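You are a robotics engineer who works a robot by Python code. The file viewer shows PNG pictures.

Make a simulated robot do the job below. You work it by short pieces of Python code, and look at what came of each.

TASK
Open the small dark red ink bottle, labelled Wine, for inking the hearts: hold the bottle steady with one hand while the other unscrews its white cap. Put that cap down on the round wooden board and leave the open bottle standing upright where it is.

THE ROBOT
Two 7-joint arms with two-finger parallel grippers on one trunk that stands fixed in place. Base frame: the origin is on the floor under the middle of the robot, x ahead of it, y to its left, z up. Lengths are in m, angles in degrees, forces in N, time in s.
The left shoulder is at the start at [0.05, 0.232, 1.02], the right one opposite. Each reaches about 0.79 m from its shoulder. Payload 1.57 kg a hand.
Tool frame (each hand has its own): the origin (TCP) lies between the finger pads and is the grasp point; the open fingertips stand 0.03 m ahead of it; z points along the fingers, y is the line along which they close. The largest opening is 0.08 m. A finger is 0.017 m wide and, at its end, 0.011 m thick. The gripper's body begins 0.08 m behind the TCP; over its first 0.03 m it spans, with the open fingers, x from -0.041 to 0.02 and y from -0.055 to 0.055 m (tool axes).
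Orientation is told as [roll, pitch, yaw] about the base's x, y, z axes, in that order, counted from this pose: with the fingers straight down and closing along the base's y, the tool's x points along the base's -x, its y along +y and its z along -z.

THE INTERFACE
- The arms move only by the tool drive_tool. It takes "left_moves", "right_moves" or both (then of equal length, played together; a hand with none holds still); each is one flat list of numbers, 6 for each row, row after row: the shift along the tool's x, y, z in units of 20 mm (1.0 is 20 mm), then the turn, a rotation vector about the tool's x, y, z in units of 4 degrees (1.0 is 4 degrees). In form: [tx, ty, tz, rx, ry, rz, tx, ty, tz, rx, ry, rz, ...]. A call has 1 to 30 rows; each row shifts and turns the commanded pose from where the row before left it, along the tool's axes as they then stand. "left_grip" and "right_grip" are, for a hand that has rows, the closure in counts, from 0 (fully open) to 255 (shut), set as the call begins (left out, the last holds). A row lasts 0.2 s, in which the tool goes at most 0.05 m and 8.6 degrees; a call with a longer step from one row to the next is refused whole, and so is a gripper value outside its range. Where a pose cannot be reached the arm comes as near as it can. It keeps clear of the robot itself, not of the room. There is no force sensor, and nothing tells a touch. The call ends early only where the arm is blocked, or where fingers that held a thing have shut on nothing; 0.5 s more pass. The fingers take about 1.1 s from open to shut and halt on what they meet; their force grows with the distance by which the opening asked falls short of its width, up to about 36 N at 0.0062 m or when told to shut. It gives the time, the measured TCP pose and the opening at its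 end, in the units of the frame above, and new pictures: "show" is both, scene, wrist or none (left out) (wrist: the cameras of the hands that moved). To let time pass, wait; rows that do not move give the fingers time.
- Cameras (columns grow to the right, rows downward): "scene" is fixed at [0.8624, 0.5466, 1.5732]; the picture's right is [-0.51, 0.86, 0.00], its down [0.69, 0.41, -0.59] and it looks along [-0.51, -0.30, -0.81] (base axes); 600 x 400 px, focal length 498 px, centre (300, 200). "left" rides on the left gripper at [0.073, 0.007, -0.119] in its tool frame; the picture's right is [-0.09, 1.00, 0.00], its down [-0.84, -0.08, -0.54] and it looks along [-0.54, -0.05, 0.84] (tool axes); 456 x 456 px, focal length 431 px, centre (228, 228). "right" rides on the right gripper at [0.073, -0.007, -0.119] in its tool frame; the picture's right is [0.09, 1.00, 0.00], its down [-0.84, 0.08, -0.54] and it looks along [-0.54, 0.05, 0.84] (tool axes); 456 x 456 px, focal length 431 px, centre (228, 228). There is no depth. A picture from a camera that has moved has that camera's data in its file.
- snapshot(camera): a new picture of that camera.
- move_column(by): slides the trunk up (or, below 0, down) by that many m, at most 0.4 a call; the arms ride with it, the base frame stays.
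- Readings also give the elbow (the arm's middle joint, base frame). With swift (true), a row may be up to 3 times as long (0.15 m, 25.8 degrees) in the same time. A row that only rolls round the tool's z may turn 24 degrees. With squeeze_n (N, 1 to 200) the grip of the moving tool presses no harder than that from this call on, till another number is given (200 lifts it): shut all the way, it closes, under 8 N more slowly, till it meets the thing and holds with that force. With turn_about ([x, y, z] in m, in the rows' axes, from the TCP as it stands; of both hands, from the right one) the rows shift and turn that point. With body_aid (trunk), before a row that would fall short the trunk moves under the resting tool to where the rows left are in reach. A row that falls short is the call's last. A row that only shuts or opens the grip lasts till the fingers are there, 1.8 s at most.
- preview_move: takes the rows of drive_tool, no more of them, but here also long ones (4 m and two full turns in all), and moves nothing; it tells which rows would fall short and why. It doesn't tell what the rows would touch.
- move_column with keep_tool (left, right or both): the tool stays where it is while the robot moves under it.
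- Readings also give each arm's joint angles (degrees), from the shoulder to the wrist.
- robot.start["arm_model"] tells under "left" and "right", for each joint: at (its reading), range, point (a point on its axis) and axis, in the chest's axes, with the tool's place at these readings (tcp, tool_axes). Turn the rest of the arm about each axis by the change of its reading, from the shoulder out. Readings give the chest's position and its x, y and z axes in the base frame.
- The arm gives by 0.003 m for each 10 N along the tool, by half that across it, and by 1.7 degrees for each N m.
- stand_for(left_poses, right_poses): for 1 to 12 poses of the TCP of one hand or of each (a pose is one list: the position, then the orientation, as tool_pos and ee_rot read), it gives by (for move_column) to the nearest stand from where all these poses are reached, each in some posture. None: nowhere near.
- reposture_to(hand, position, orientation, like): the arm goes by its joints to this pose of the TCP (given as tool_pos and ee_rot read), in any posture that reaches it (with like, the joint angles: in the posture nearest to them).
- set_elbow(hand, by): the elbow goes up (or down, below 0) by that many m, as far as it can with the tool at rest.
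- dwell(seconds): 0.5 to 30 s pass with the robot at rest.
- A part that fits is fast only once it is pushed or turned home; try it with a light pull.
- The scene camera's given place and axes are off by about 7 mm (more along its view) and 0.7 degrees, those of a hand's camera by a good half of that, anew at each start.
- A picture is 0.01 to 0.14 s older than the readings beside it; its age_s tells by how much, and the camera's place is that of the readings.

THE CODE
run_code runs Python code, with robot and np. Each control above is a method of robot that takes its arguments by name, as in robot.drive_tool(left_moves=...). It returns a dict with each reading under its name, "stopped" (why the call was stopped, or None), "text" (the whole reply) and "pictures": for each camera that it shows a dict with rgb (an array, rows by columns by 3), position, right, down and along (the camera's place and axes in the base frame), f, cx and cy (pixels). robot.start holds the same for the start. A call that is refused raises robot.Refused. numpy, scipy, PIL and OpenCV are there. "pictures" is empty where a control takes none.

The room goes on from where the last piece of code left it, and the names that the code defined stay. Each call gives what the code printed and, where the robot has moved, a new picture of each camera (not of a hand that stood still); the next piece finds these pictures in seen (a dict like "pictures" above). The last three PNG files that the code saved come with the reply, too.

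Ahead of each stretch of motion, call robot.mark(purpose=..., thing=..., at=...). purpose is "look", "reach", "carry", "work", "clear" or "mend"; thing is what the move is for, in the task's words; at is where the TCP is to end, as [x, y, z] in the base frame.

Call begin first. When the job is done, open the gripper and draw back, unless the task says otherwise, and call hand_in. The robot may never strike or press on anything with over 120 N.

Request:
begin()

```text
The code runs in /workdir/runs/start0.
clock: 0.0
left_tool_pos: [0.3193, 0.3956, 1.0611]
left_ee_rot: [0.0, -0.1, 0.0]
left_opening: 0.0796
left_joint angles: [4.7, 124.1, 18.7, 100.2, 128.9, -103.8, 19.5]
left_elbow: [0.0541, 0.4725, 1.193]
right_tool_pos: [0.4106, 0.0039, 1.097]
right_ee_rot: [0.0, 0.0, 0.0]
right_opening: 0.0798
right_joint angles: [121.5, 2.6, -77.7, 62.1, -66.2, 115.2, -111.7]
right_elbow: [0.299, -0.2237, 1.1771]
trunk travel left (down, up): [-0.189, 0.254]
chest position: [0.0005, -0.0008, 1.0195]
chest axes: [[1.0, 0.0, 0.0], [0.0, 1.0, 0.0], [0.0, 0.0, 1.0]]
at 0 s; pictures: scene, right, left
```

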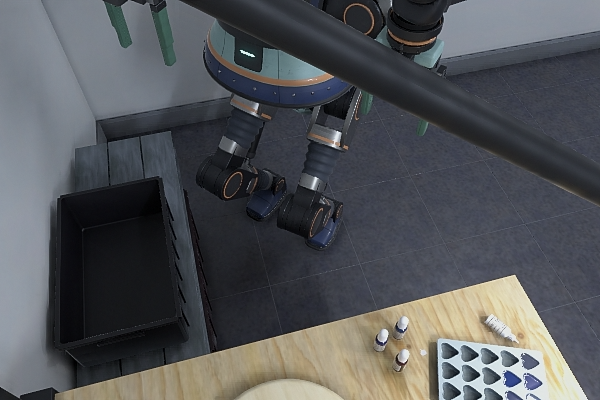

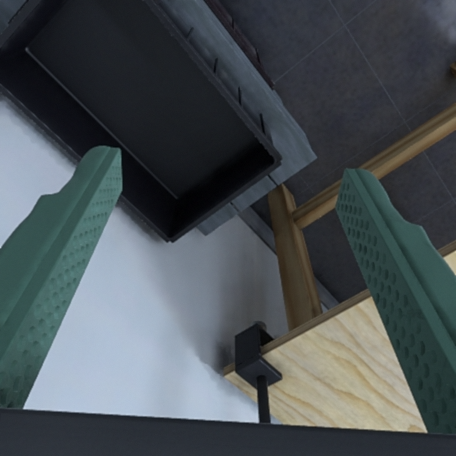

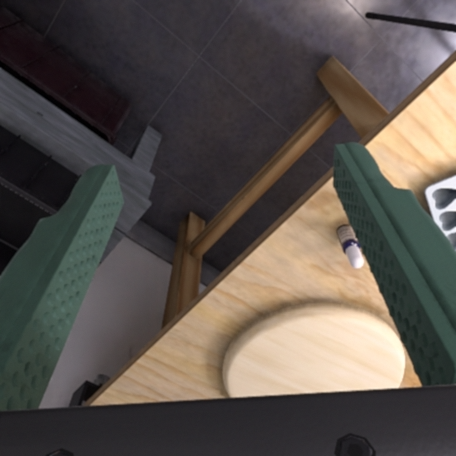

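```python
from PIL import Image
import json
s=robot.start
for k,v in s.items():
    if k!='pictures': print(k, v)
for c,p in s['pictures'].items():
    print(c,{k:v for k,v in p.items() if k!='rgb'})
    Image.fromarray(p['rgb']).save(f'start_{c}.png')
def crop(p,box,sc,name):
    im=Image.fromarray(p['rgb']).crop(box); im=im.resize((im.width*sc,im.height*sc),Image.BICUBIC); im.save(name)
crop(s['pictures']['scene'],(0,0,600,400),2,'a.png')
crop(s['pictures']['scene'],(350,290,470,400),8,'b.png')
crop(s['pictures']['left'],(200,150,456,420),4,'c.png')
```

```text
stopped None
text clock: 0.0
left_tool_pos: [0.3193, 0.3956, 1.0611]
left_ee_rot: [0.0, -0.1, 0.0]
left_opening: 0.0796
left_joint angles: [4.7, 124.1, 18.7, 100.2, 128.9, -103.8, 19.5]
left_elbow: [0.0541, 0.4725, 1.193]
right_tool_pos: [0.4106, 0.0039, 1.097]
right_ee_rot: [0.0, 0.0, 0.0]
right_opening: 0.0798
right_joint angles: [121.5, 2.6, -77.7, 62.1, -66.2, 115.2, -111.7]
right_elbow: [0.299, -0.2237, 1.1771]
trunk travel left (down, up): [-0.189, 0.254]
chest position: [0.0005, -0.0008, 1.0195]
chest axes: [[1.0, 0.0, 0.0], [0.0, 1.0, 0.0], [0.0, 0.0, 1.0]]
clock 0.0
left_tool_pos [0.3193, 0.3956, 1.0611]
left_ee_rot [0.0, -0.1, 0.0]
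left_opening 0.0796
left_joint angles [4.7, 124.1, 18.7, 100.2, 128.9, -103.8, 19.5]
left_elbow [0.0541, 0.4725, 1.193]
right_tool_pos [0.4106, 0.0039, 1.097]
right_ee_rot [0.0, 0.0, 0.0]
right_opening 0.0798
right_joint angles [121.5, 2.6, -77.7, 62.1, -66.2, 115.2, -111.7]
right_elbow [0.299, -0.2237, 1.1771]
trunk travel left (down, up) [-0.189, 0.254]
chest position [0.0005, -0.0008, 1.0195]
chest axes [[1.0, 0.0, 0.0], [0.0, 1.0, 0.0], [0.0, 0.0, 1.0]]
arm_model {'left': {'at': [4.74, 124.06, 18.68, 100.16, 128.9, -103.8, 19.45], 'range': [[-66.0, 170.0], [-23.0, 147.0], [-147.0, 147.0], [2.0, 144.0], [-164.0, 164.0], [-115.0, 115.0], [-172.0, 172.0]], 'point': [[0.05, 0.1677, 0.0], [0.05, 0.2321, 0.0], [0.0459, 0.3053, 0.0493], [0.0548, 0.4725, 0.1712], [0.1407, 0.4587, 0.2052], [0.3182, 0.3962, 0.2515], [0.3182, 0.3962, 0.1965]], 'axis': [[0.0, -1.0, 0.0], [0.9966, 0.0, 0.0827], [0.0463, -0.8285, -0.5581], [0.3841, 0.5306, -0.7556], [-0.9158, 0.3227, -0.2389], [-0.3323, -0.9432, -0.0001], [-0.0004, 0.0, 1.0]], 'slides': [False, False, False, False, False, False, False], 'tcp': [0.3182, 0.3962, 0.0415], 'tool_axes': [[-1.0, -0.0007, -0.0004], [-0.0007, 1.0, 0.0], [0.0004, 0.0, -1.0]]}, 'right': {'at': [121.46, 2.65, -77.7, 62.08, -66.25, 115.16, -111.72], 'range': [[-66.0, 170.0], [-23.0, 147.0], [-147.0, 147.0], [2.0, 144.0], [-164.0, 164.0], [-115.0, 115.0], [-172.0, 172.0]], 'point': [[0.05, -0.1677, 0.0], [0.05, -0.2321, 0.0], [0.1253, -0.2362, 0.0461], [0.2995, -0.2262, 0.1576], [0.3458, -0.1595, 0.2037], [0.4107, 0.0035, 0.2862], [0.4107, 0.0035, 0.2312]], 'axis': [[0.0, -1.0, 0.0], [0.5218, 0.0, -0.853], [0.8521, -0.0462, 0.5213], [-0.5183, -0.2128, 0.8283], [0.3348, 0.8408, 0.4255], [-0.929, 0.37, 0.0], [0.0001, 0.0003, -1.0]], 'slides': [False, False, False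, False, False, False, False], 'tcp': [0.4107, 0.0035, 0.0762], 'tool_axes': [[-1.0, 0.0, -0.0001], [0.0, 1.0, 0.0003], [0.0001, 0.0003, -1.0]]}}
scene {'position': array([0.8624, 0.5466, 1.5732]), 'right': array([-0.5056,  0.8628,  0.    ]), 'down': array([ 0.6947,  0.4071, -0.593 ]), 'along': array([-0.5116, -0.2998, -0.8052]), 'f': 498.5, 'cx': 300.0, 'cy': 200.0, 'age_s': 0.032}
right {'position': array([ 0.3363, -0.0041,  1.2156]), 'right': array([-9.140e-02,  9.958e-01, -4.000e-04]), 'down': array([0.8359, 0.077 , 0.5434]), 'along': array([ 0.5411,  0.0494, -0.8395]), 'f': 430.6, 'cx': 228.0, 'cy': 228.0, 'age_s': 0.037}
left {'position': array([0.245 , 0.4018, 1.1817]), 'right': array([ 9.170e-02,  9.958e-01, -2.000e-04]), 'down': array([ 0.8371, -0.0771,  0.5416]), 'along': array([ 0.5392, -0.0497, -0.8406]), 'f': 430.6, 'cx': 228.0, 'cy': 228.0, 'age_s': 0.049}
at 0 s; pictures: a.png, b.png, c.png
```

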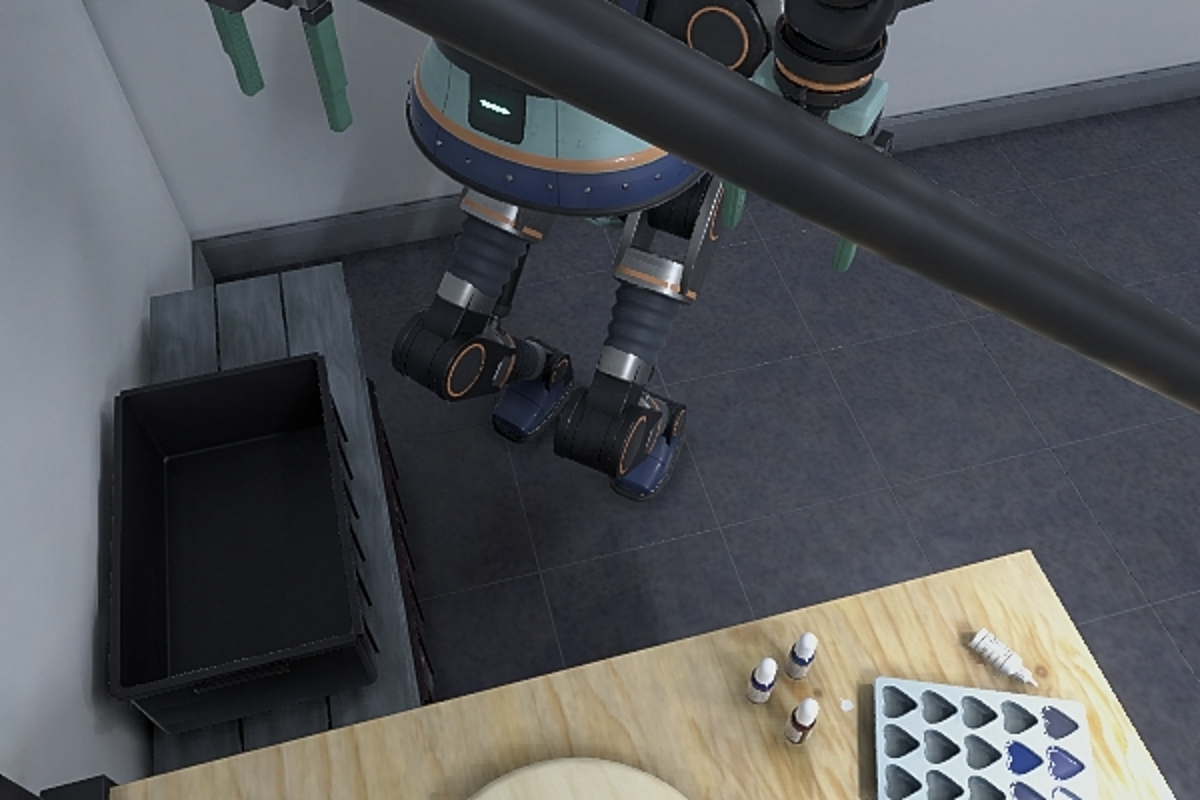

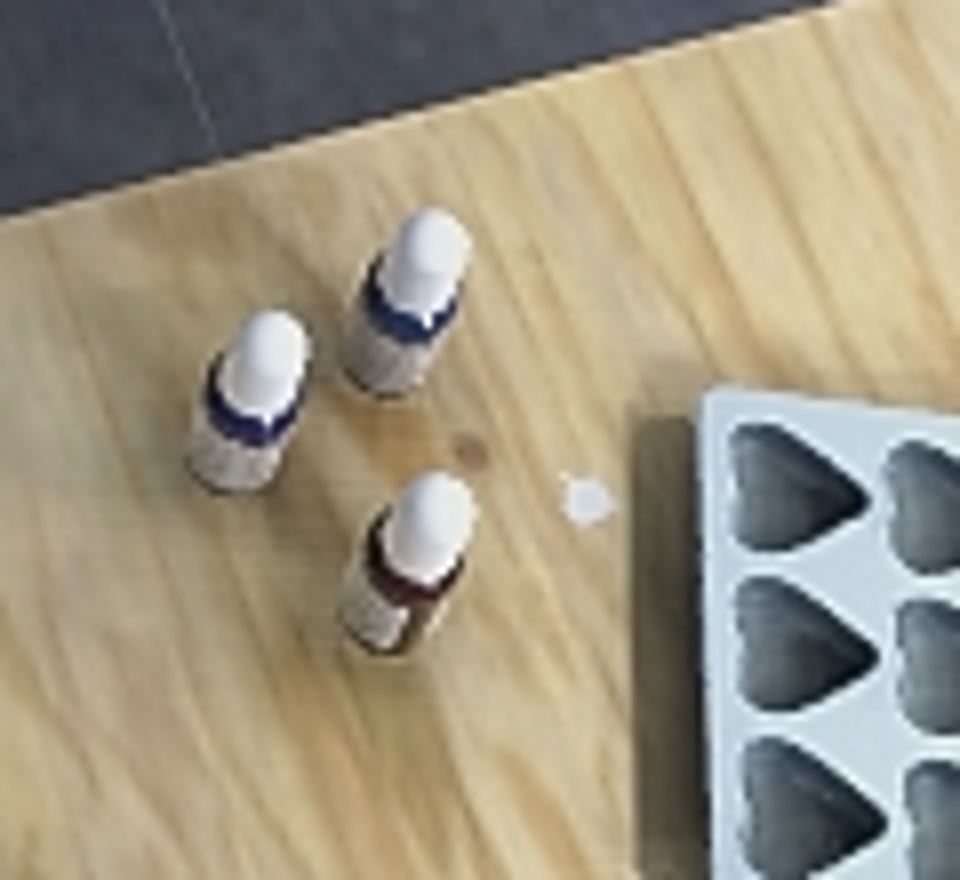

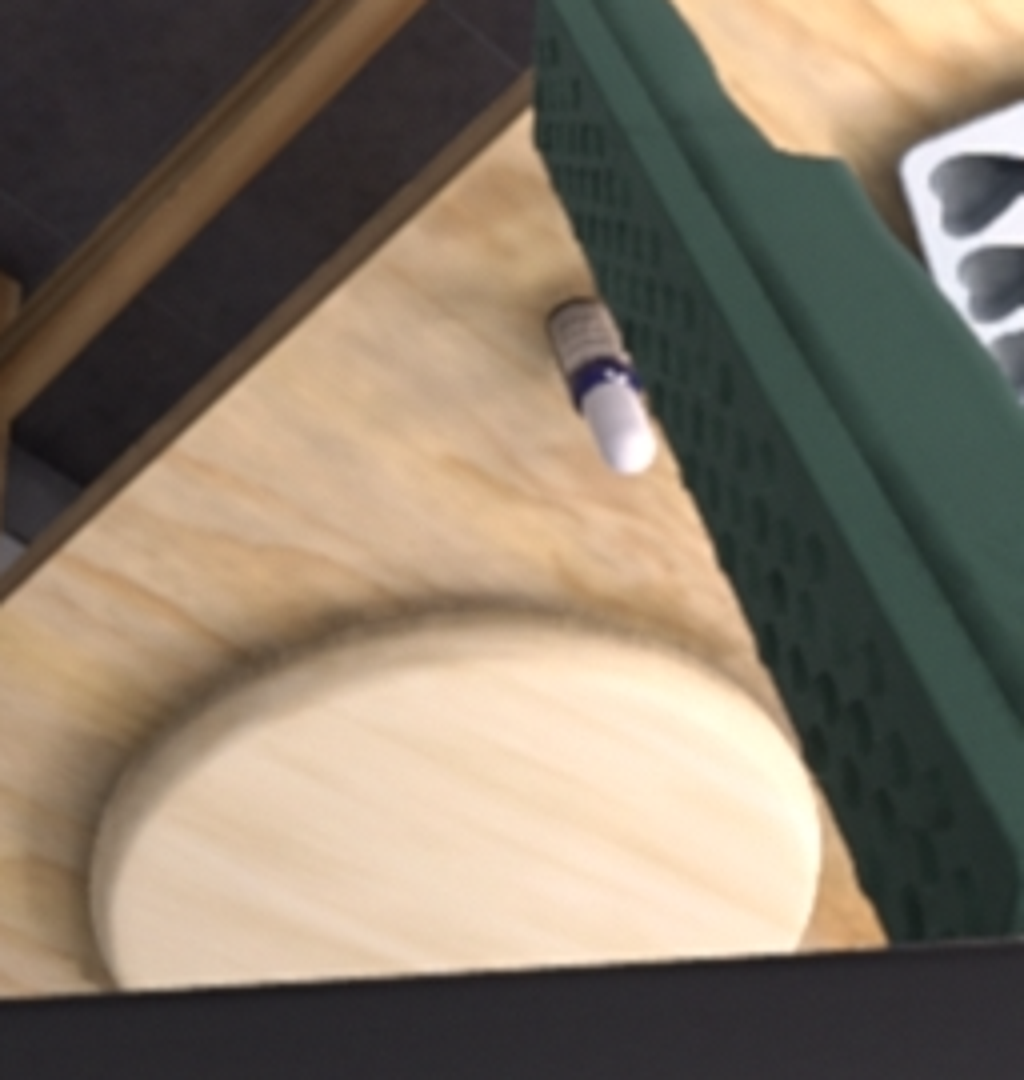

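```python
np.set_printoptions(precision=4,suppress=True)
P=s['pictures']
def ray(p,u,v):
    d=np.array(p['along'])+np.array(p['right'])*(u-p['cx'])/p['f']+np.array(p['down'])*(v-p['cy'])/p['f']
    return np.array(p['position']),d/np.linalg.norm(d)
def tri(*obs):
    A=np.zeros((3,3));b=np.zeros(3)
    rs=[ray(*o) for o in obs]
    for o,d in rs:
        M=np.eye(3)-np.outer(d,d);A+=M;b+=M@o
    x=np.linalg.solve(A,b)
    return x,[np.linalg.norm(np.cross(x-o,d)) for o,d in rs]
def onz(p,u,v,z):
    o,d=ray(p,u,v);return o+d*(z-o[2])/d[2]
def proj(p,x):
    d=np.array(x)-p['position'];z=d@p['along']
    return np.array([p['cx']+p['f']*(d@p['right'])/z,p['cy']+p['f']*(d@p['down'])/z])
S,L,R=P['scene'],P['left'],P['right']
print('purple top',tri((S,384.6,331.9),(L,357.5,263)))
print('purple base',tri((S,350+236/8,290+455/8),(L,200+582/4,150+322/4)))
print('mould corner',tri((S,438.5,338.7),(L,200+903/4,190)))
print('table corner',tri((S,55,393),(R,224,375)))
for z in [0.7,0.72,0.74,0.76,0.78]:
    print(z)
    print(' scene edge',onz(S,55,393,z),onz(S,300,331,z),onz(S,515,275,z),onz(S,587,400,z))
    print(' left edge',onz(L,90,405,z),onz(L,200,301,z),onz(L,333,176,z),onz(L,456,62,z))
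    print(' right edge',onz(R,224,375,z),onz(R,370,296,z),onz(R,456,250,z))
```

```text
purple top (array([0.5365, 0.5121, 0.8162]), [np.float64(0.001465207974950486), np.float64(0.001465207974950626)])
purple base (array([0.5372, 0.5133, 0.7525]), [np.float64(0.002149959490867803), np.float64(0.0021499594908676663)])
mould corner (array([0.4812, 0.5924, 0.7689]), [np.float64(0.001890906994064933), np.float64(0.0018909069940650967)])
table corner (array([0.8807, 0.0672, 0.7599]), [np.float64(0.0331232691482251), np.float64(0.033123269148225144)])
0.7
 scene edge [0.8673 0.0688 0.7   ] [0.5634 0.3714 0.7   ] [0.2521 0.677  0.7   ] [0.4238 0.8482 0.7   ]
 left edge [0.9107 0.0896 0.7   ] [0.6793 0.3198 0.7   ] [0.4898 0.5094 0.7   ] [0.3667 0.6346 0.7   ]
 right edge [0.9885 0.0483 0.7   ] [0.7761 0.2626 0.7   ] [0.6763 0.3646 0.7   ]
0.72
 scene edge [0.8672 0.0797 0.72  ] [0.5703 0.3754 0.72  ] [0.2661 0.674  0.72  ] [0.4338 0.8413 0.72  ]
 left edge [0.883  0.1025 0.72  ] [0.6613 0.3232 0.72  ] [0.4796 0.505  0.72  ] [0.3616 0.625  0.72  ]
 right edge [0.9632 0.0462 0.72  ] [0.759  0.2523 0.72  ] [0.6631 0.3503 0.72  ]
0.74
 scene edge [0.8671 0.0907 0.74  ] [0.5771 0.3794 0.74  ] [0.28  0.671 0.74 ] [0.4439 0.8344 0.74  ]
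 left edge [0.8554 0.1155 0.74  ] [0.6433 0.3266 0.74  ] [0.4695 0.5005 0.74  ] [0.3565 0.6153 0.74  ]
 right edge [0.9379 0.0442 0.74  ] [0.742  0.2419 0.74  ] [0.6499 0.336  0.74  ]
0.76
 scene edge [0.867  0.1016 0.76  ] [0.584  0.3834 0.76  ] [0.294 0.668 0.76 ] [0.4539 0.8275 0.76  ]
 left edge [0.8278 0.1285 0.76  ] [0.6252 0.33   0.76  ] [0.4593 0.496  0.76  ] [0.3515 0.6056 0.76  ]
 right edge [0.9126 0.0422 0.76  ] [0.7249 0.2316 0.76  ] [0.6367 0.3217 0.76  ]
0.78
 scene edge [0.8669 0.1126 0.78  ] [0.5908 0.3875 0.78  ] [0.308  0.6651 0.78  ] [0.464  0.8206 0.78  ]
 left edge [0.8001 0.1414 0.78  ] [0.6072 0.3334 0.78  ] [0.4492 0.4915 0.78  ] [0.3464 0.596  0.78  ]
 right edge [0.8873 0.0402 0.78  ] [0.7078 0.2212 0.78  ] [0.6235 0.3074 0.78  ]
at 0 s; pictures: none, as the robot has not moved
```

```python
zt=0.752
for n,(u,v,u2,v2) in dict(purple=(277,335,236,455),blue=(437,235,388,360),wine=(441,500,384,615)).items():
    print(n,onz(S,350+u/8,290+v/8,0.816),onz(S,350+u2/8,290+v2/8,zt))
pts=[(100,900),(130,820),(250,715),(400,665),(520,650),(650,665),(750,720),(815,830),(800,940)]
for z in [0.765,0.77,0.78]:
    B=np.array([onz(L,200+u/4,150+v/4,z) for u,v in pts])
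    Bs=np.array([onz(S,u/2,v/2,z) for u,v in [(472,797),(520,768),(575,758),(630,766),(685,797)]])
    def fit(B):
        A=np.c_[2*B[:,:2],np.ones(len(B))];c=np.linalg.lstsq(A,(B[:,:2]**2).sum(1),rcond=None)[0];return c[:2],np.sqrt(c[2]+c[0]**2+c[1]**2)
    print(z,fit(B),fit(Bs))
for pose in ([0.55,0.565,0.80,0,0,0],[0.55,0.565,0.78,0,-90,58],[0.66,0.38,0.79,0,0,0],[0.66,0.38,0.79,0,-90,45]):
    print(pose)
    for h in ('left','right'):
        try: print(h,robot.stand_for(**{h+'_poses':[pose]})['text'])
        except Exception as e: print(e)
```

```text
purple [0.5368 0.5107 0.816 ] [0.5376 0.5112 0.752 ]
blue [0.5016 0.5296 0.816 ] [0.5024 0.5304 0.752 ]
wine [0.551  0.5517 0.816 ] [0.5528 0.5516 0.752 ]
0.765 (array([0.7871, 0.4809]), np.float64(0.13168227873883856)) (array([0.774 , 0.4752]), np.float64(0.12921969220913587))
0.77 (array([0.7806, 0.48  ]), np.float64(0.13010221779885123)) (array([0.7746, 0.4756]), np.float64(0.12842026327934342))
0.78 (array([0.7676, 0.4781]), np.float64(0.12694209591886893)) (array([0.7757, 0.4765]), np.float64(0.1268214054197918))
[0.55, 0.565, 0.8, 0, 0, 0]
left by: None
right by: None
[0.55, 0.565, 0.78, 0, -90, 58]
left by: -0.1
right by: None
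[0.66, 0.38, 0.79, 0, 0, 0]
left by: None
right by: None
[0.66, 0.38, 0.79, 0, -90, 45]
left by: -0.1
right by: None
at 0 s; pictures: scene
```

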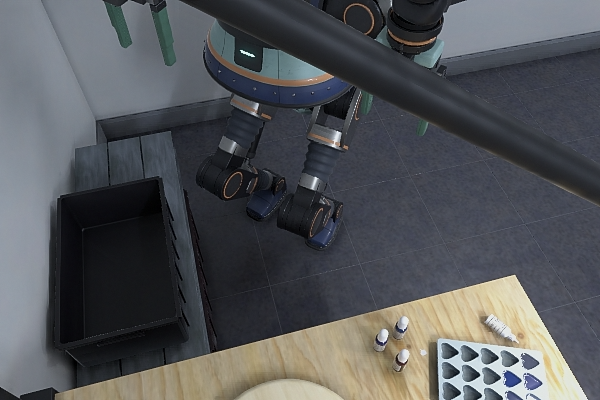

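```python
from scipy.spatial.transform import Rotation as Ro, Slerp
from scipy.optimize import least_squares
R0=np.diag([-1.,1,-1])
def Rof(rpy): return Ro.from_euler('xyz',rpy,degrees=True).as_matrix()@R0
def rpy(Rm): return Ro.from_matrix(Rm@R0.T).as_euler('xyz',degrees=True)
def rot(ax,deg):
    ax=np.array(ax,float);return Ro.from_rotvec(ax/np.linalg.norm(ax)*np.radians(deg)).as_matrix()
AM=s['arm_model']
def fk(h,q,chest=(0,0,1.02)):
    m=AM[h];Rm=np.eye(3);t=np.zeros(3);pts=[]
    for i in range(7):
        p=np.array(m['point'][i]);pts.append(Rm@p+t+chest)
        Ri=rot(m['axis'][i],q[i]-m['at'][i])
        t=t+Rm@(p-Ri@p);Rm=Rm@Ri
    return Rm@np.array(m['tcp'])+t+chest,Rm@np.array(m['tool_axes']).T,np.array(pts)
def ik(h,p,Rm,q0,chest=(0,0,1.02),w=1e-5):
    rg=np.array(AM[h]['range']);q0=np.clip(q0,rg[:,0]+.01,rg[:,1]-.01)
    def f(q):
        a,b,_=fk(h,q,chest)
        return np.r_[a-p,0.2*Ro.from_matrix(b@Rm.T).as_rotvec(),w*(q-q0)]
    r=least_squares(f,q0,bounds=(rg[:,0],rg[:,1]))
    return r.x,np.linalg.norm(r.fun[:6])
for e in (2,10,20,30,40):
    q=np.array(AM['left']['at']);q[3]=e;pts=fk('left',q)[2];print(e,np.linalg.norm(pts[5]-pts[1]))
wine=np.array([0.552,0.552])
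for tilt in (4,6,8,10,12,15):
    Rm=Rof([0,-tilt,32]);p=np.r_[wine,0.797]-0.03*Rm[:,2]
    print(tilt,p,robot.stand_for(left_poses=[[*p,0,-tilt,32]])['text'],ik('left',p,Rm,np.array(AM['left']['at'])))
for tilt in (25,30,35,40):
  for d in (0.665,0.68,0.70):
    az=18.7;Rm=Rof([0,-tilt,az]);p=np.r_[0.05+d*np.cos(np.radians(az)),0.232+d*np.sin(np.radians(az)),0.785]-0.03*Rm[:,2]
    print(tilt,d,p,robot.stand_for(left_poses=[[*p,0,-tilt,az]])['text'],ik('left',p,Rm,np.array(AM['left']['at'])))
```

```text
2 0.5801435728921541
10 0.5808144932051013
20 0.5776759003840153
30 0.5701420310883821
40 0.5582702705035772
4 [0.5502 0.5509 0.8269] by: None (array([-66.    , 144.9272,   1.5065,  37.2309, 164.    , -67.1379,
         4.5212]), np.float64(0.011844734006236026))
6 [0.5493 0.5503 0.8268] by: None (array([-66.    , 144.9763,   1.3652,  37.5101, 164.    , -65.9981,
         4.6044]), np.float64(0.006232667403492196))
8 [0.5485 0.5498 0.8267] by: None (array([-66.    , 145.029 ,   1.2127,  37.8169, 164.    , -64.8177,
         4.6991]), np.float64(0.0006467144915013884))
10 [0.5476 0.5492 0.8265] by: None (array([-65.5484, 135.9991,  25.0833,  43.0334, 135.3176, -65.1352,
        14.8192]), np.float64(8.284359463443168e-06))
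12 [0.5467 0.5487 0.8263] by: 0.0 (array([-62.7789, 134.5989,  23.9748,  48.0805, 132.7183, -61.5561,
        17.4686]), np.float64(6.408345013139041e-06))
15 [0.5454 0.5479 0.826 ] by: 0.0 (array([-59.1511, 132.8196,  22.2646,  54.6215, 128.7513, -56.6484,
        21.4233]), np.float64(4.602759361612189e-06))
25 0.665 [0.6679 0.4411 0.8122] by: None (array([-66.    , 147.    ,  23.6727,  54.3115, 130.9774, -38.3036,
        22.2545]), np.float64(0.02393095158995696))
25 0.68 [0.6821 0.446  0.8122] by: None (array([-66.    , 147.    ,  23.0788,  53.8319, 131.8554, -36.5681,
        21.419 ]), np.float64(0.03524002728097056))
25 0.7 [0.701  0.4524 0.8122] by: None (array([-66.    , 147.    ,  22.3801,  53.2564, 132.8639, -34.3858,
        20.4619]), np.float64(0.05056646737144777))
30 0.665 [0.6657 0.4404 0.811 ] by: 0.0 (array([-66.    , 147.    ,  22.9741,  56.4848, 126.6168, -33.762 ,
        26.8078]), np.float64(0.013525522820290927))
30 0.68 [0.6799 0.4452 0.811 ] by: None (array([-66.    , 147.    ,  22.3345,  55.8656, 127.825 , -32.0997,
        25.6483]), np.float64(0.02498425526352016))
30 0.7 [0.6988 0.4516 0.811 ] by: None (array([-66.    , 147.    ,  21.6034,  55.1249, 129.1915, -30.0511,
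        24.3349]), np.float64(0.04052839248524314))
35 0.665 [0.6636 0.4397 0.8096] by: 0.0 (array([-66.    , 147.    ,  22.0974,  59.111 , 119.8211, -28.8102,
        33.9033]), np.float64(0.004322752936604287))
35 0.68 [0.6778 0.4445 0.8096] by: 0.0 (array([-66.    , 147.    ,  21.4268,  58.278 , 121.5865, -27.2522,
        32.1781]), np.float64(0.015906770688505427))
35 0.7 [0.6967 0.4509 0.8096] by: None (array([-66.    , 147.    ,  20.6853,  57.2942, 123.5567, -25.3892,
        30.2463]), np.float64(0.03164068366178465))
40 0.665 [0.6616 0.439  0.808 ] by: 0.0 (array([-64.9523, 146.9749,  19.6927,  63.7382, 107.7891, -22.6583,
        47.0053]), np.float64(6.556955613198891e-06))
40 0.68 [0.6758 0.4438 0.808 ] by: 0.0 (array([-66.    , 147.    ,  20.3132,  61.1377, 111.1359, -22.2395,
        43.0174]), np.float64(0.008409380966326511))
40 0.7 [0.6948 0.4502 0.808 ] by: 0.0 (array([-66.    , 147.    ,  19.6034,  59.8005, 114.2134, -20.5778,
        39.9394]), np.float64(0.024245425138808663))
at 0 s; pictures: scene
```

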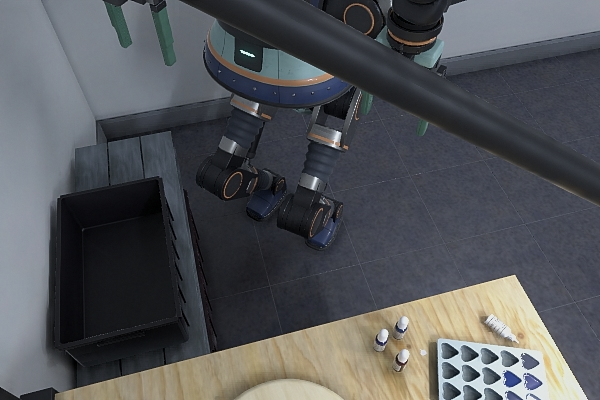

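```python
def rows_between(p0,Ra,p1,Rb,n,ease=False):
    sl=Slerp([0,1],Ro.from_matrix([Ra,Rb]));out=[]
    for i in range(1,n+1):
        t=i/n
        if ease: t=0.5*t+0.5*(3*t*t-2*t**3)
        out.append((p0+(p1-p0)*t,sl(min(t,1)).as_matrix()))
    return out
def to_rows(p,Rm,poses):
    r=[]
    for p1,R1 in poses:
        r+=list(Rm.T@(p1-p)/0.02)+list(np.degrees(Ro.from_matrix(Rm.T@R1).as_rotvec())/4);p,Rm=p1,R1
    return [float(x) for x in r]
pL=np.array(s['left_tool_pos']);RL=Rof(s['left_ee_rot'])
Rg=Rof([0,-12,32]);pg=np.r_[wine,0.797]-0.03*Rg[:,2]
pre=pg-0.09*Rg[:,2]
print(pre)
print(robot.preview_move(left_moves=to_rows(pL,RL,rows_between(pL,RL,pre,Rg,10)+rows_between(pre,Rg,pg,Rg,4)))['text'])
rng=np.random.default_rng(0);rg=np.array(AM['left']['range'])
sols=[]
for i in range(40):
    q,e=ik('left',pre,Rg,rng.uniform(rg[:,0],rg[:,1]))
    if e<1e-3:
        q0=np.array(AM['left']['at'])
        path=[fk('left',q0+(q-q0)*t) for t in np.linspace(0,1,11)]
        dev=max(np.linalg.norm(np.cross(a[0]-pL,(pre-pL)/np.linalg.norm(pre-pL))) for a in path)
        sols.append((q,fk('left',q)[2][3],dev))
for q,e,dev in sorted(sols,key=lambda a:a[0][0]): print(np.round(q),e,round(dev,3))
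```

```text
[0.5308 0.5388 0.9144]
every row is in reach
[-66. 123.  68.  53.  96. -85.  26.] [0.2142 0.4687 1.0848] 0.056
[  71.   37.   -2.   53.   15. -115.    6.] [0.2795 0.4091 0.9639] 0.161
[  71.   37.   -2.   53.   15. -115.    6.] [0.2795 0.4091 0.9639] 0.161
[  76.   48.  -29.   53.   43. -109.   17.] [0.251  0.4457 0.9866] 0.138
[  76.   49.  -31.   53. -135.  108. -162.] [0.2488 0.4482 0.9893] 0.365
[  77.   50.  -33.   53.   46. -108.   19.] [0.2475 0.4495 0.991 ] 0.135
[  78.   50.  -36.   53.   49. -107.   19.] [0.2454 0.4518 0.994 ] 0.134
[  88.   56.  -60.   53. -114.  100. -156.] [0.2298 0.4662 1.0225] 0.337
[ 89.   9.  63.  53. 113. 100. 155.] [0.3382 0.2959 1.0242] 0.513
[ 91.   8.  66.  53. 110.  98. 154.] [0.3387 0.2927 1.0311] 0.518
[ 95.  58. -76.  53.  76. -96.  26.] [0.2228 0.4704 1.0414] 0.12
[ 98.   6.  80.  53. -85. -91. -28.] [0.3375 0.2835 1.0624] 0.373
[ 105.    6.   94.   53. -100.  -84.  -27.] [0.3316 0.282  1.093 ] 0.422
[105.  58. -95.  53.  86. -90.  26.] [0.2172 0.4714 1.0638] 0.116
[ 106.   58.  -96.   53.  -93.   90. -154.] [0.2169 0.4713 1.065 ] 0.297
[106.   6.  97.  53.  77.  82. 153.] [0.3297 0.2826 1.0997] 0.572
[ 114.   57. -113.   53.  -83.   85. -154.] [0.2141 0.4685 1.0858] 0.271
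[123.  14. 133.  53.  36.  66. 164.] [0.2934 0.3169 1.1639] 0.64
[ 124.   15.  135.   53. -147.  -66.  -15.] [0.2911 0.3197 1.166 ] 0.559
[129.  20. 147.  53.  17.  63. 172.] [0.2745 0.3418 1.1772] 0.668
[129.  20. 147.  53.  17.  63. 172.] [0.2745 0.3418 1.1772] 0.668
at 0 s; pictures: scene
```

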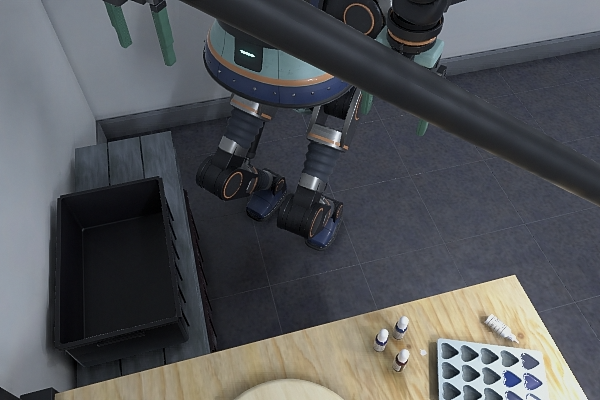

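```python
print('pole',onz(R,262,378,0.77))
for z in (1.2,1.25,1.3,1.35,1.4,1.45):
    a=onz(S,240,2,z);b=onz(S,600,181,z)
    w=np.linalg.norm(onz(S,450,87,z)-S['position'])*46/498
    print(z,a,b,'diam',round(w,3),'x at y=.09',a[0]+(b[0]-a[0])*(0.09-a[1])/(b[1]-a[1]))
Rg=Rof([0,-9,32]);pg=np.r_[wine,0.797]-0.03*Rg[:,2]
pre=pg-0.075*Rg[:,2]
q,e=ik('left',pre,Rg,np.array([110,57,-105,53,92,-87,26.]));print(pre,q,e)
q0=np.array(AM['left']['at'])
for t in np.linspace(0,1,9):
    a,b,c=fk('left',q0+(q-q0)*t);print(a,np.round(rpy(b)),c[3],c[5])
qpre=q
```

```text
pole [0.9017 0.102  0.77  ]
1.2 [0.3863 0.1762 1.2   ] [0.4607 0.6438 1.2   ] diam 0.055 x at y=.09 0.3726265541732198
1.25 [0.4501 0.2259 1.25  ] [0.5145 0.6308 1.25  ] diam 0.048 x at y=.09 0.42851608215725556
1.3 [0.5139 0.2755 1.3   ] [0.5683 0.6178 1.3   ] diam 0.04 x at y=.09 0.4844056101412911
1.35 [0.5777 0.3251 1.35  ] [0.6222 0.6048 1.35  ] diam 0.033 x at y=.09 0.5402951381253269
1.4 [0.6415 0.3747 1.4   ] [0.676  0.5917 1.4   ] diam 0.025 x at y=.09 0.5961846661093622
1.45 [0.7052 0.4243 1.45  ] [0.7298 0.5787 1.45  ] diam 0.018 x at y=.09 0.6520741940933978
[0.5381 0.5433 0.9007] [ 107.0876   52.9895 -104.6691   43.487    94.3718  -88.4094   21.4952] 1.4070898933627608e-06
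[0.3182 0.3962 1.0615] [-0. -0.  0.] [0.0548 0.4725 1.1912] [0.3182 0.3962 1.2715]
[0.3214 0.4652 1.0418] [-10.  -4.  14.] [0.031  0.4981 1.1464] [0.2979 0.4955 1.2483]
[0.329  0.5159 0.9989] [-18.  -4.  24.] [0.0272 0.516  1.0977] [0.2892 0.5709 1.1976]
[0.3484 0.5421 0.9437] [-24.  -1.  30.] [0.0433 0.5253 1.0531] [0.3018 0.6156 1.1348]
[0.3802 0.5455 0.8905] [-27.   3.  33.] [0.0758 0.5261 1.0202] [0.3359 0.6294 1.0779]
[0.4201 0.5353 0.8515] [-25.   5.  33.] [0.1188 0.5187 1.0044] [0.3842 0.618  1.0411]
[0.4626 0.5245 0.8354] [-20.   4.  33.] [0.1648 0.5038 1.0085] [0.4358 0.5909 1.0328]
[0.5035 0.5252 0.8492] [-11.  -1.  32.] [0.206  0.4824 1.032 ] [0.4806 0.5578 1.0554]
[0.5381 0.5433 0.9007] [ 0. -9. 32.] [0.2357 0.4556 1.0718] [0.5103 0.5259 1.1081]
at 0 s; pictures: none, as the robot has not moved
```

```python
pre=pg-0.14*Rg[:,2]+np.array([-0.004,-0.003,0])
q,e=ik('left',pre,Rg,np.array([115,52,-105,45,92,-92,22.]));print(pre,q,e)
print(np.array([fk('left',q0+(q-q0)*t)[0] for t in np.linspace(0,1,9)]))
robot.mark(purpose='reach',thing='Wine ink bottle',at=[float(x) for x in pg])
r=robot.reposture_to(hand='left',position=[float(x) for x in pre],orientation=[0,-9,32],like=[float(x) for x in q])
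print(r['text'])
```

```text
[0.5254 0.5349 0.9649] [ 115.2217   52.233  -105.0908   43.9976   93.4608  -96.1593   21.9967] 1.933423882004021e-07
[[0.3182 0.3962 1.0615]
 [0.3176 0.4657 1.0453]
 [0.3229 0.5152 1.0057]
 [0.3425 0.5392 0.9552]
 [0.3762 0.5402 0.9092]
 [0.4181 0.5283 0.88  ]
 [0.4611 0.5167 0.8755]
 [0.4993 0.5172 0.9017]
 [0.5254 0.5349 0.9649]]
clock: 4.4
left_tool_pos: [0.5257, 0.5357, 0.9643]
left_ee_rot: [0.2, -8.9, 32.0]
left_opening: 0.0796
left_joint angles: [115.7, 52.0, -106.5, 43.6, 94.4, -95.9, 21.8]
left_elbow: [0.2284, 0.4507, 1.1004]
right_tool_pos: [0.4107, 0.0039, 1.097]
right_ee_rot: [0.0, 0.0, 0.0]
right_opening: 0.0798
right_joint angles: [121.8, 2.7, -78.3, 62.1, -65.7, 114.8, -111.9]
right_elbow: [0.297, -0.2265, 1.1796]
trunk travel left (down, up): [-0.189, 0.254]
chest position: [0.0006, -0.0009, 1.0195]
chest axes: [[1.0, 0.0, -0.0001], [0.0, 1.0, 0.0001], [0.0001, -0.0001, 1.0]]
at 4 s; pictures: scene, left
```

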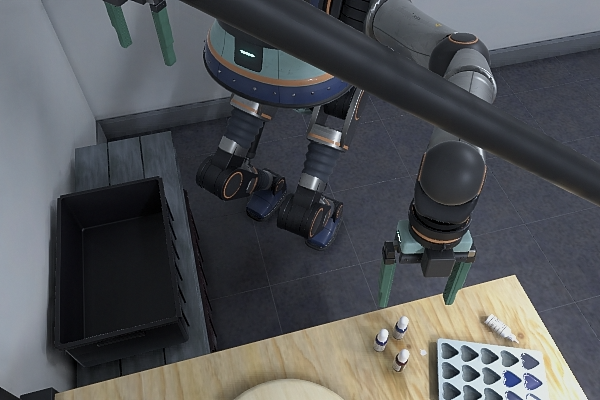

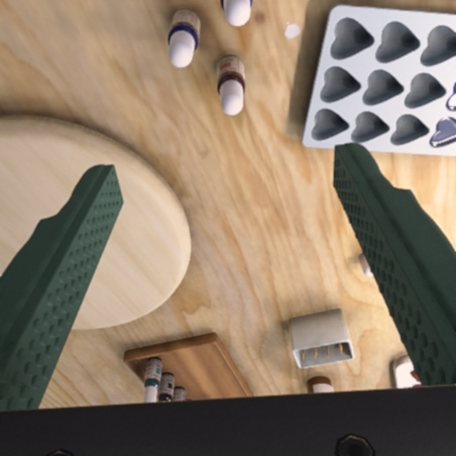

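```python
L1=seen['left'];S1=seen['scene']
def avg(cam,n=4):
    ps=[robot.snapshot(camera=cam)['pictures'][cam] for i in range(n)]
    p=dict(ps[-1]);p['rgb']=np.mean([q['rgb'] for q in ps],0).round().astype(np.uint8);return p
crop(L1,(155,0,315,130),7,'a.png')
crop(L1,(100,230,456,420),3,'b.png')
crop(S1,(360,220,490,385),6,'c.png')
print({k:v for k,v in L1.items() if k!='rgb'})
```

```text
{'position': array([0.4452, 0.4925, 1.0719]), 'right': array([-0.4526,  0.8916,  0.0158]), 'down': array([0.6699, 0.3282, 0.666 ]), 'along': array([ 0.5886,  0.312 , -0.7458]), 'f': 430.6, 'cx': 228.0, 'cy': 228.0, 'age_s': 0.038}
at 4 s; pictures: a.png, b.png, c.png
```

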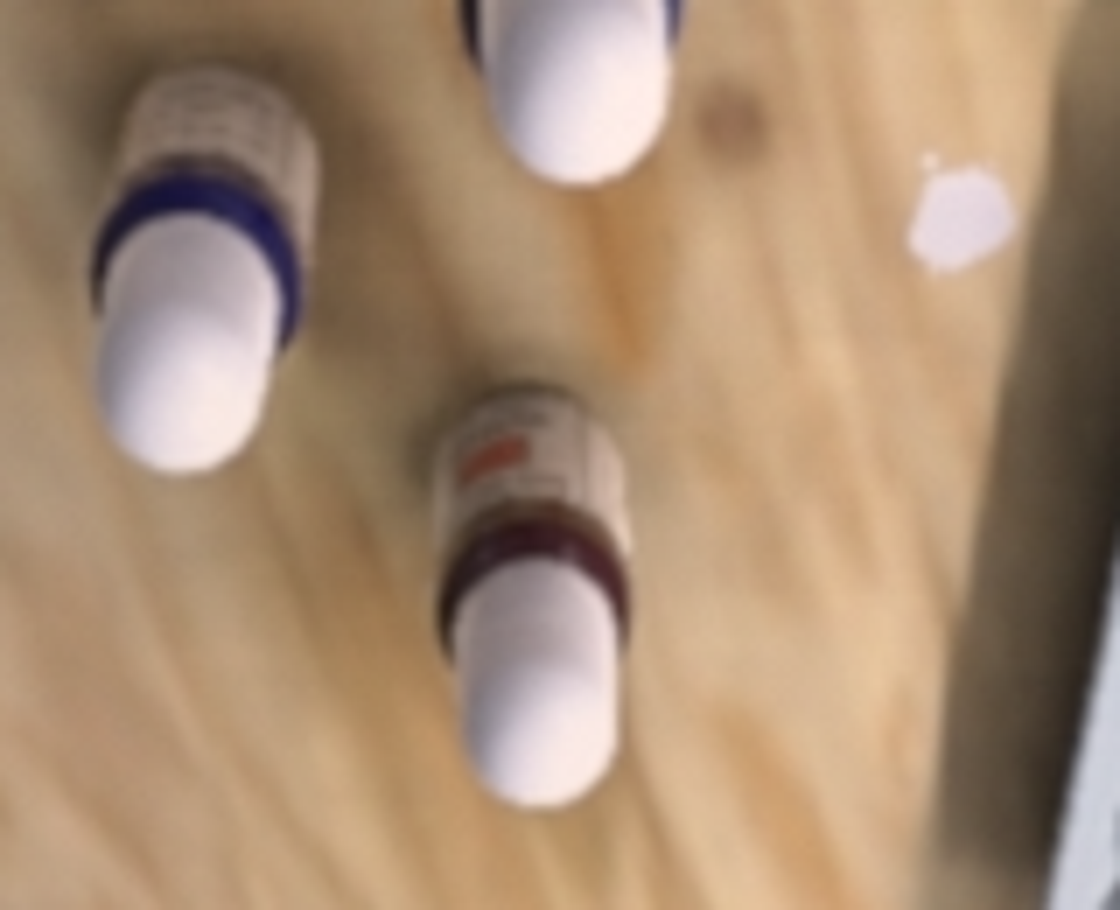

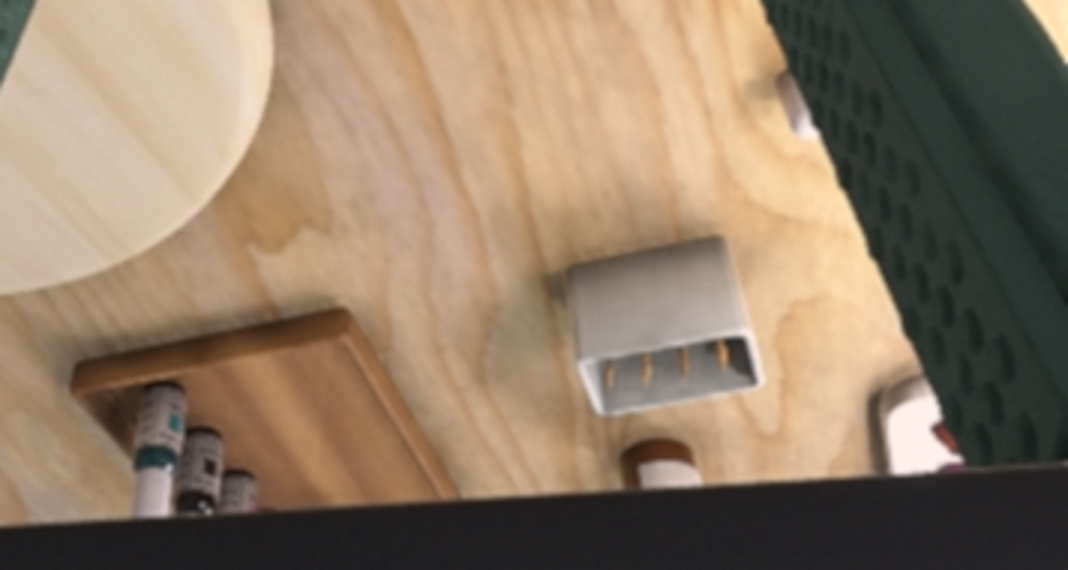

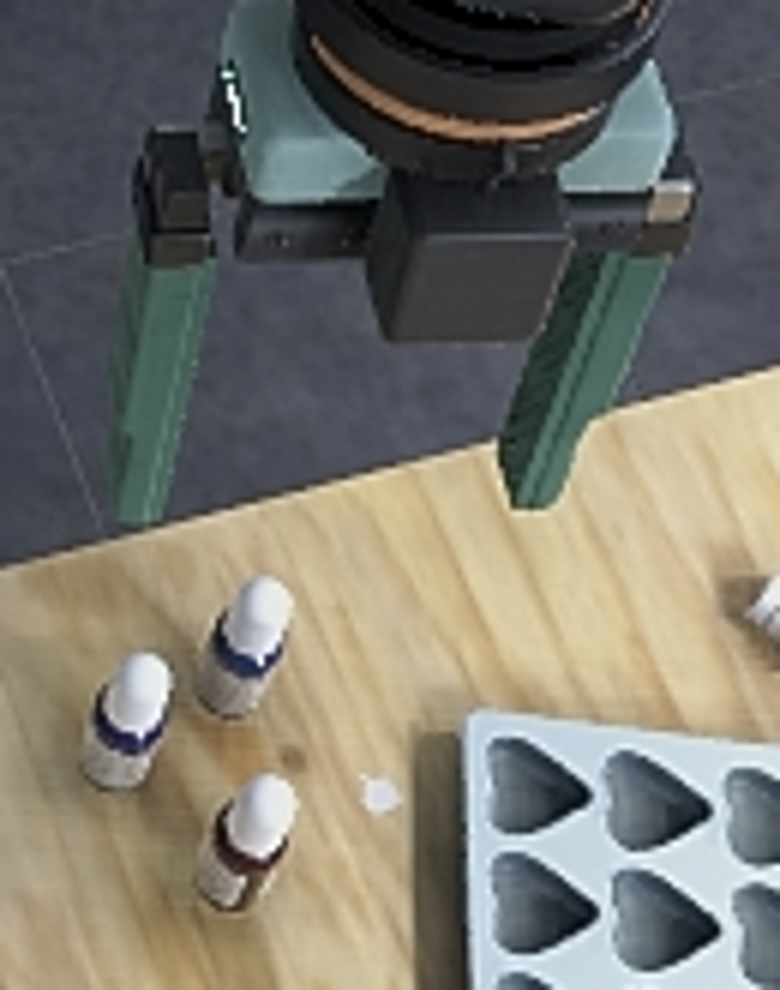

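```python
def l1(u,v): return (L1,155+u/7,v/7)
def s0(u,v): return (S,350+u/8,290+v/8)
print('knot',tri(s0(470,452),l1(732,122)))
print('drop',tri(s0(588,502),l1(962,218)))
print('wine dome',tri(s0(441,507),l1(540,730)))
print('purple dome',tri(s0(276,344),l1(181,392)),tri((L,200+627/4,150+447/4),l1(181,392)))
print('blue dome',tri(s0(436,242),l1(580,98)))
print('wine base',tri(s0(384,615),l1(530,472)))
print('wine shoulder',tri(s0(415,556),l1(535,600)))
print('mould corner',tri((S,438.5,338.7),(L1,332,5)),tri((L,200+903/4,190),(L1,332,5)))
for z,w in ((0.755,190),(0.79,195),(0.795,165),(0.81,156)):
    d=(np.r_[wine,z]-L1['position'])@L1['along'];print(z,w/7*d/430.6)
pts=[(20,119),(60,123),(100,135),(140,159),(170,191),(186,222),(190,250),(180,281),(150,311),(110,326),(80,329)]
for z in (0.765,0.77,0.775):
    print(z,fit(np.array([onz(L1,u,v,z) for u,v in pts])))
```

```text
knot (array([0.513 , 0.555 , 0.7554]), [np.float64(0.001715284972075556), np.float64(0.00171528497207573)])
drop (array([0.5105, 0.5801, 0.7556]), [np.float64(0.0015782966200223363), np.float64(0.0015782966200223161)])
wine dome (array([0.5522, 0.5532, 0.8165]), [np.float64(0.0009804295585382511), np.float64(0.000980429558538188)])
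purple dome (array([0.5387, 0.5124, 0.8166]), [np.float64(0.0010962268704243848), np.float64(0.001096226870424494)]) (array([0.5415, 0.5147, 0.8077]), [np.float64(0.0005618305101937622), np.float64(0.0005618305101938424)])
blue dome (array([0.5034, 0.5313, 0.8176]), [np.float64(0.0012458740232533382), np.float64(0.0012458740232532772)])
wine base (array([0.553 , 0.5532, 0.754 ]), [np.float64(0.001729360759698288), np.float64(0.001729360759698345)])
wine shoulder (array([0.5523, 0.5531, 0.7883]), [np.float64(0.0012413928731688192), np.float64(0.0012413928731686715)])
mould corner (array([0.4822, 0.5912, 0.7699]), [np.float64(0.0006265843822793623), np.float64(0.0006265843822794554)]) (array([0.482 , 0.594 , 0.7669]), [np.float64(0.001208844139412688), np.float64(0.0012088441394127935)])
0.755 0.020030653241324404
0.79 0.018869073883617547
0.795 0.015762010649591936
0.81 0.014323281135956475
0.765 (array([0.7842, 0.473 ]), np.float64(0.13878426819680767))
0.77 (array([0.7786, 0.4733]), np.float64(0.13652320159210515))
0.775 (array([0.7731, 0.4736]), np.float64(0.1342621349873972))
at 4 s; pictures: none, as the robot has not moved
```

```python
CMD={'left':(pre.copy(),Rg.copy()),'right':(np.array(r['right_tool_pos']),Rof(r['right_ee_rot']))}
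def cnt(w): return int(round(255*(1-w/0.08)))
def brief(r):
    print('t',r['clock'],'stopped',r['stopped'],'chest',r['chest position'])
    for h in ('left','right'):
        print(' ',h,r[h+'_tool_pos'],r[h+'_ee_rot'],r[h+'_opening'],r[h+'_joint angles'],'cmd',CMD[h][0],np.round(rpy(CMD[h][1]),1))
def go(left=None,right=None,preview=False,**kw):
    a={}
    for h,ps in (('left',left),('right',right)):
        if ps is not None: a[h+'_moves']=to_rows(*CMD[h],ps)
    if preview:
        print(robot.preview_move(**a)['text']);return
    r=robot.drive_tool(**a,**kw)
    for h,ps in (('left',left),('right',right)):
        if ps is not None: CMD[h]=(ps[-1][0].copy(),ps[-1][1].copy())
    brief(r)
    if r['stopped']: print(r['text'])
    return r
def line(h,p,Rm,n,ease=True): return rows_between(*CMD[h],np.array(p,float),Rm,n,ease)
def mark(pu,th,at): robot.mark(purpose=pu,thing=th,at=[float(x) for x in at])
wine=np.array([0.5535,0.5545])
p1=np.r_[wine,0.843]-0.02*Rg[:,2]
r=go(left=line('left',p1,Rg,6),left_grip=cnt(0.034))
```

```text
t 6.1 stopped None chest [0.0006, -0.0007, 1.0212]
  left [0.5523, 0.5519, 0.8629] [0.1, -8.8, 32.0] 0.0337 [101.4, 49.1, -106.5, 35.0, 97.9, -83.3, 17.1] cmd [0.5508 0.5528 0.8628] [ 0. -9. 32.]
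  right [0.4106, 0.0039, 1.0969] [0.0, 0.0, 0.0] 0.0798 [121.6, 2.9, -78.4, 62.6, -65.8, 114.6, -111.7] cmd [0.4107 0.0039 1.097 ] [0. 0. 0.]
at 6 s; pictures: scene, left
```

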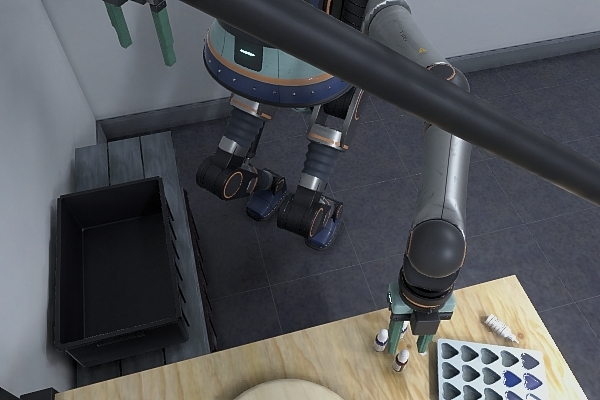

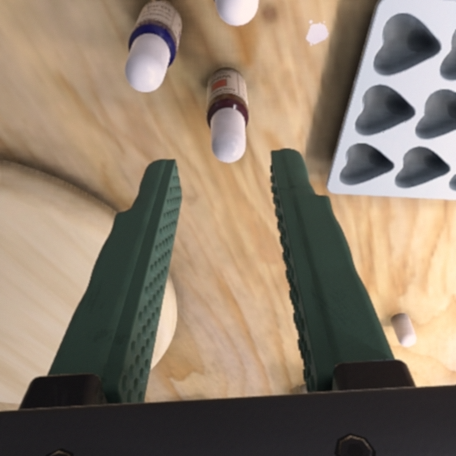

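```python
from PIL import ImageDraw
L2=avg('left');S2=avg('scene')
def meas(r,h): return np.array(r[h+'_tool_pos']),Rof(r[h+'_ee_rot'])
def over(p,box,sc,name,pts=(),lines=(),gamma=1):
    a=(255*(p['rgb']/255.)**gamma).astype(np.uint8)
    im=Image.fromarray(a).crop(box); im=im.resize((im.width*sc,im.height*sc),Image.BICUBIC);d=ImageDraw.Draw(im)
    f=lambda x:tuple((proj(p,x)-box[:2])*sc)
    for x in pts:
        u,v=f(x);d.ellipse((u-3,v-3,u+3,v+3),fill='red')
    for l in lines: d.line([f(x) for x in l],fill='yellow')
    im.save(name)
def fingers(r,h):
    p,Rm=meas(r,h);w=r[h+'_opening']/2
    return [[p+Rm@np.array(x) for x in ([.0085,sg*w,-.06],[.0085,sg*w,.03],[-.0085,sg*w,.03],[-.0085,sg*w,-.06])] for sg in (1,-1)]
def circ(c,rad,Rm=np.eye(3)): return [np.array(c)+Rm@np.array([rad*np.cos(a),rad*np.sin(a),0]) for a in np.linspace(0,2*np.pi,33)]
over(L2,(120,55,340,225),5,'a.png',lines=fingers(r,'left'))
over(S2,(365,310,445,385),12,'b.png',lines=fingers(r,'left'))
over(L2,(190,55,270,170),9,'c.png')
r2=r
```

```text
at 6 s; pictures: a.png, b.png, c.png
```

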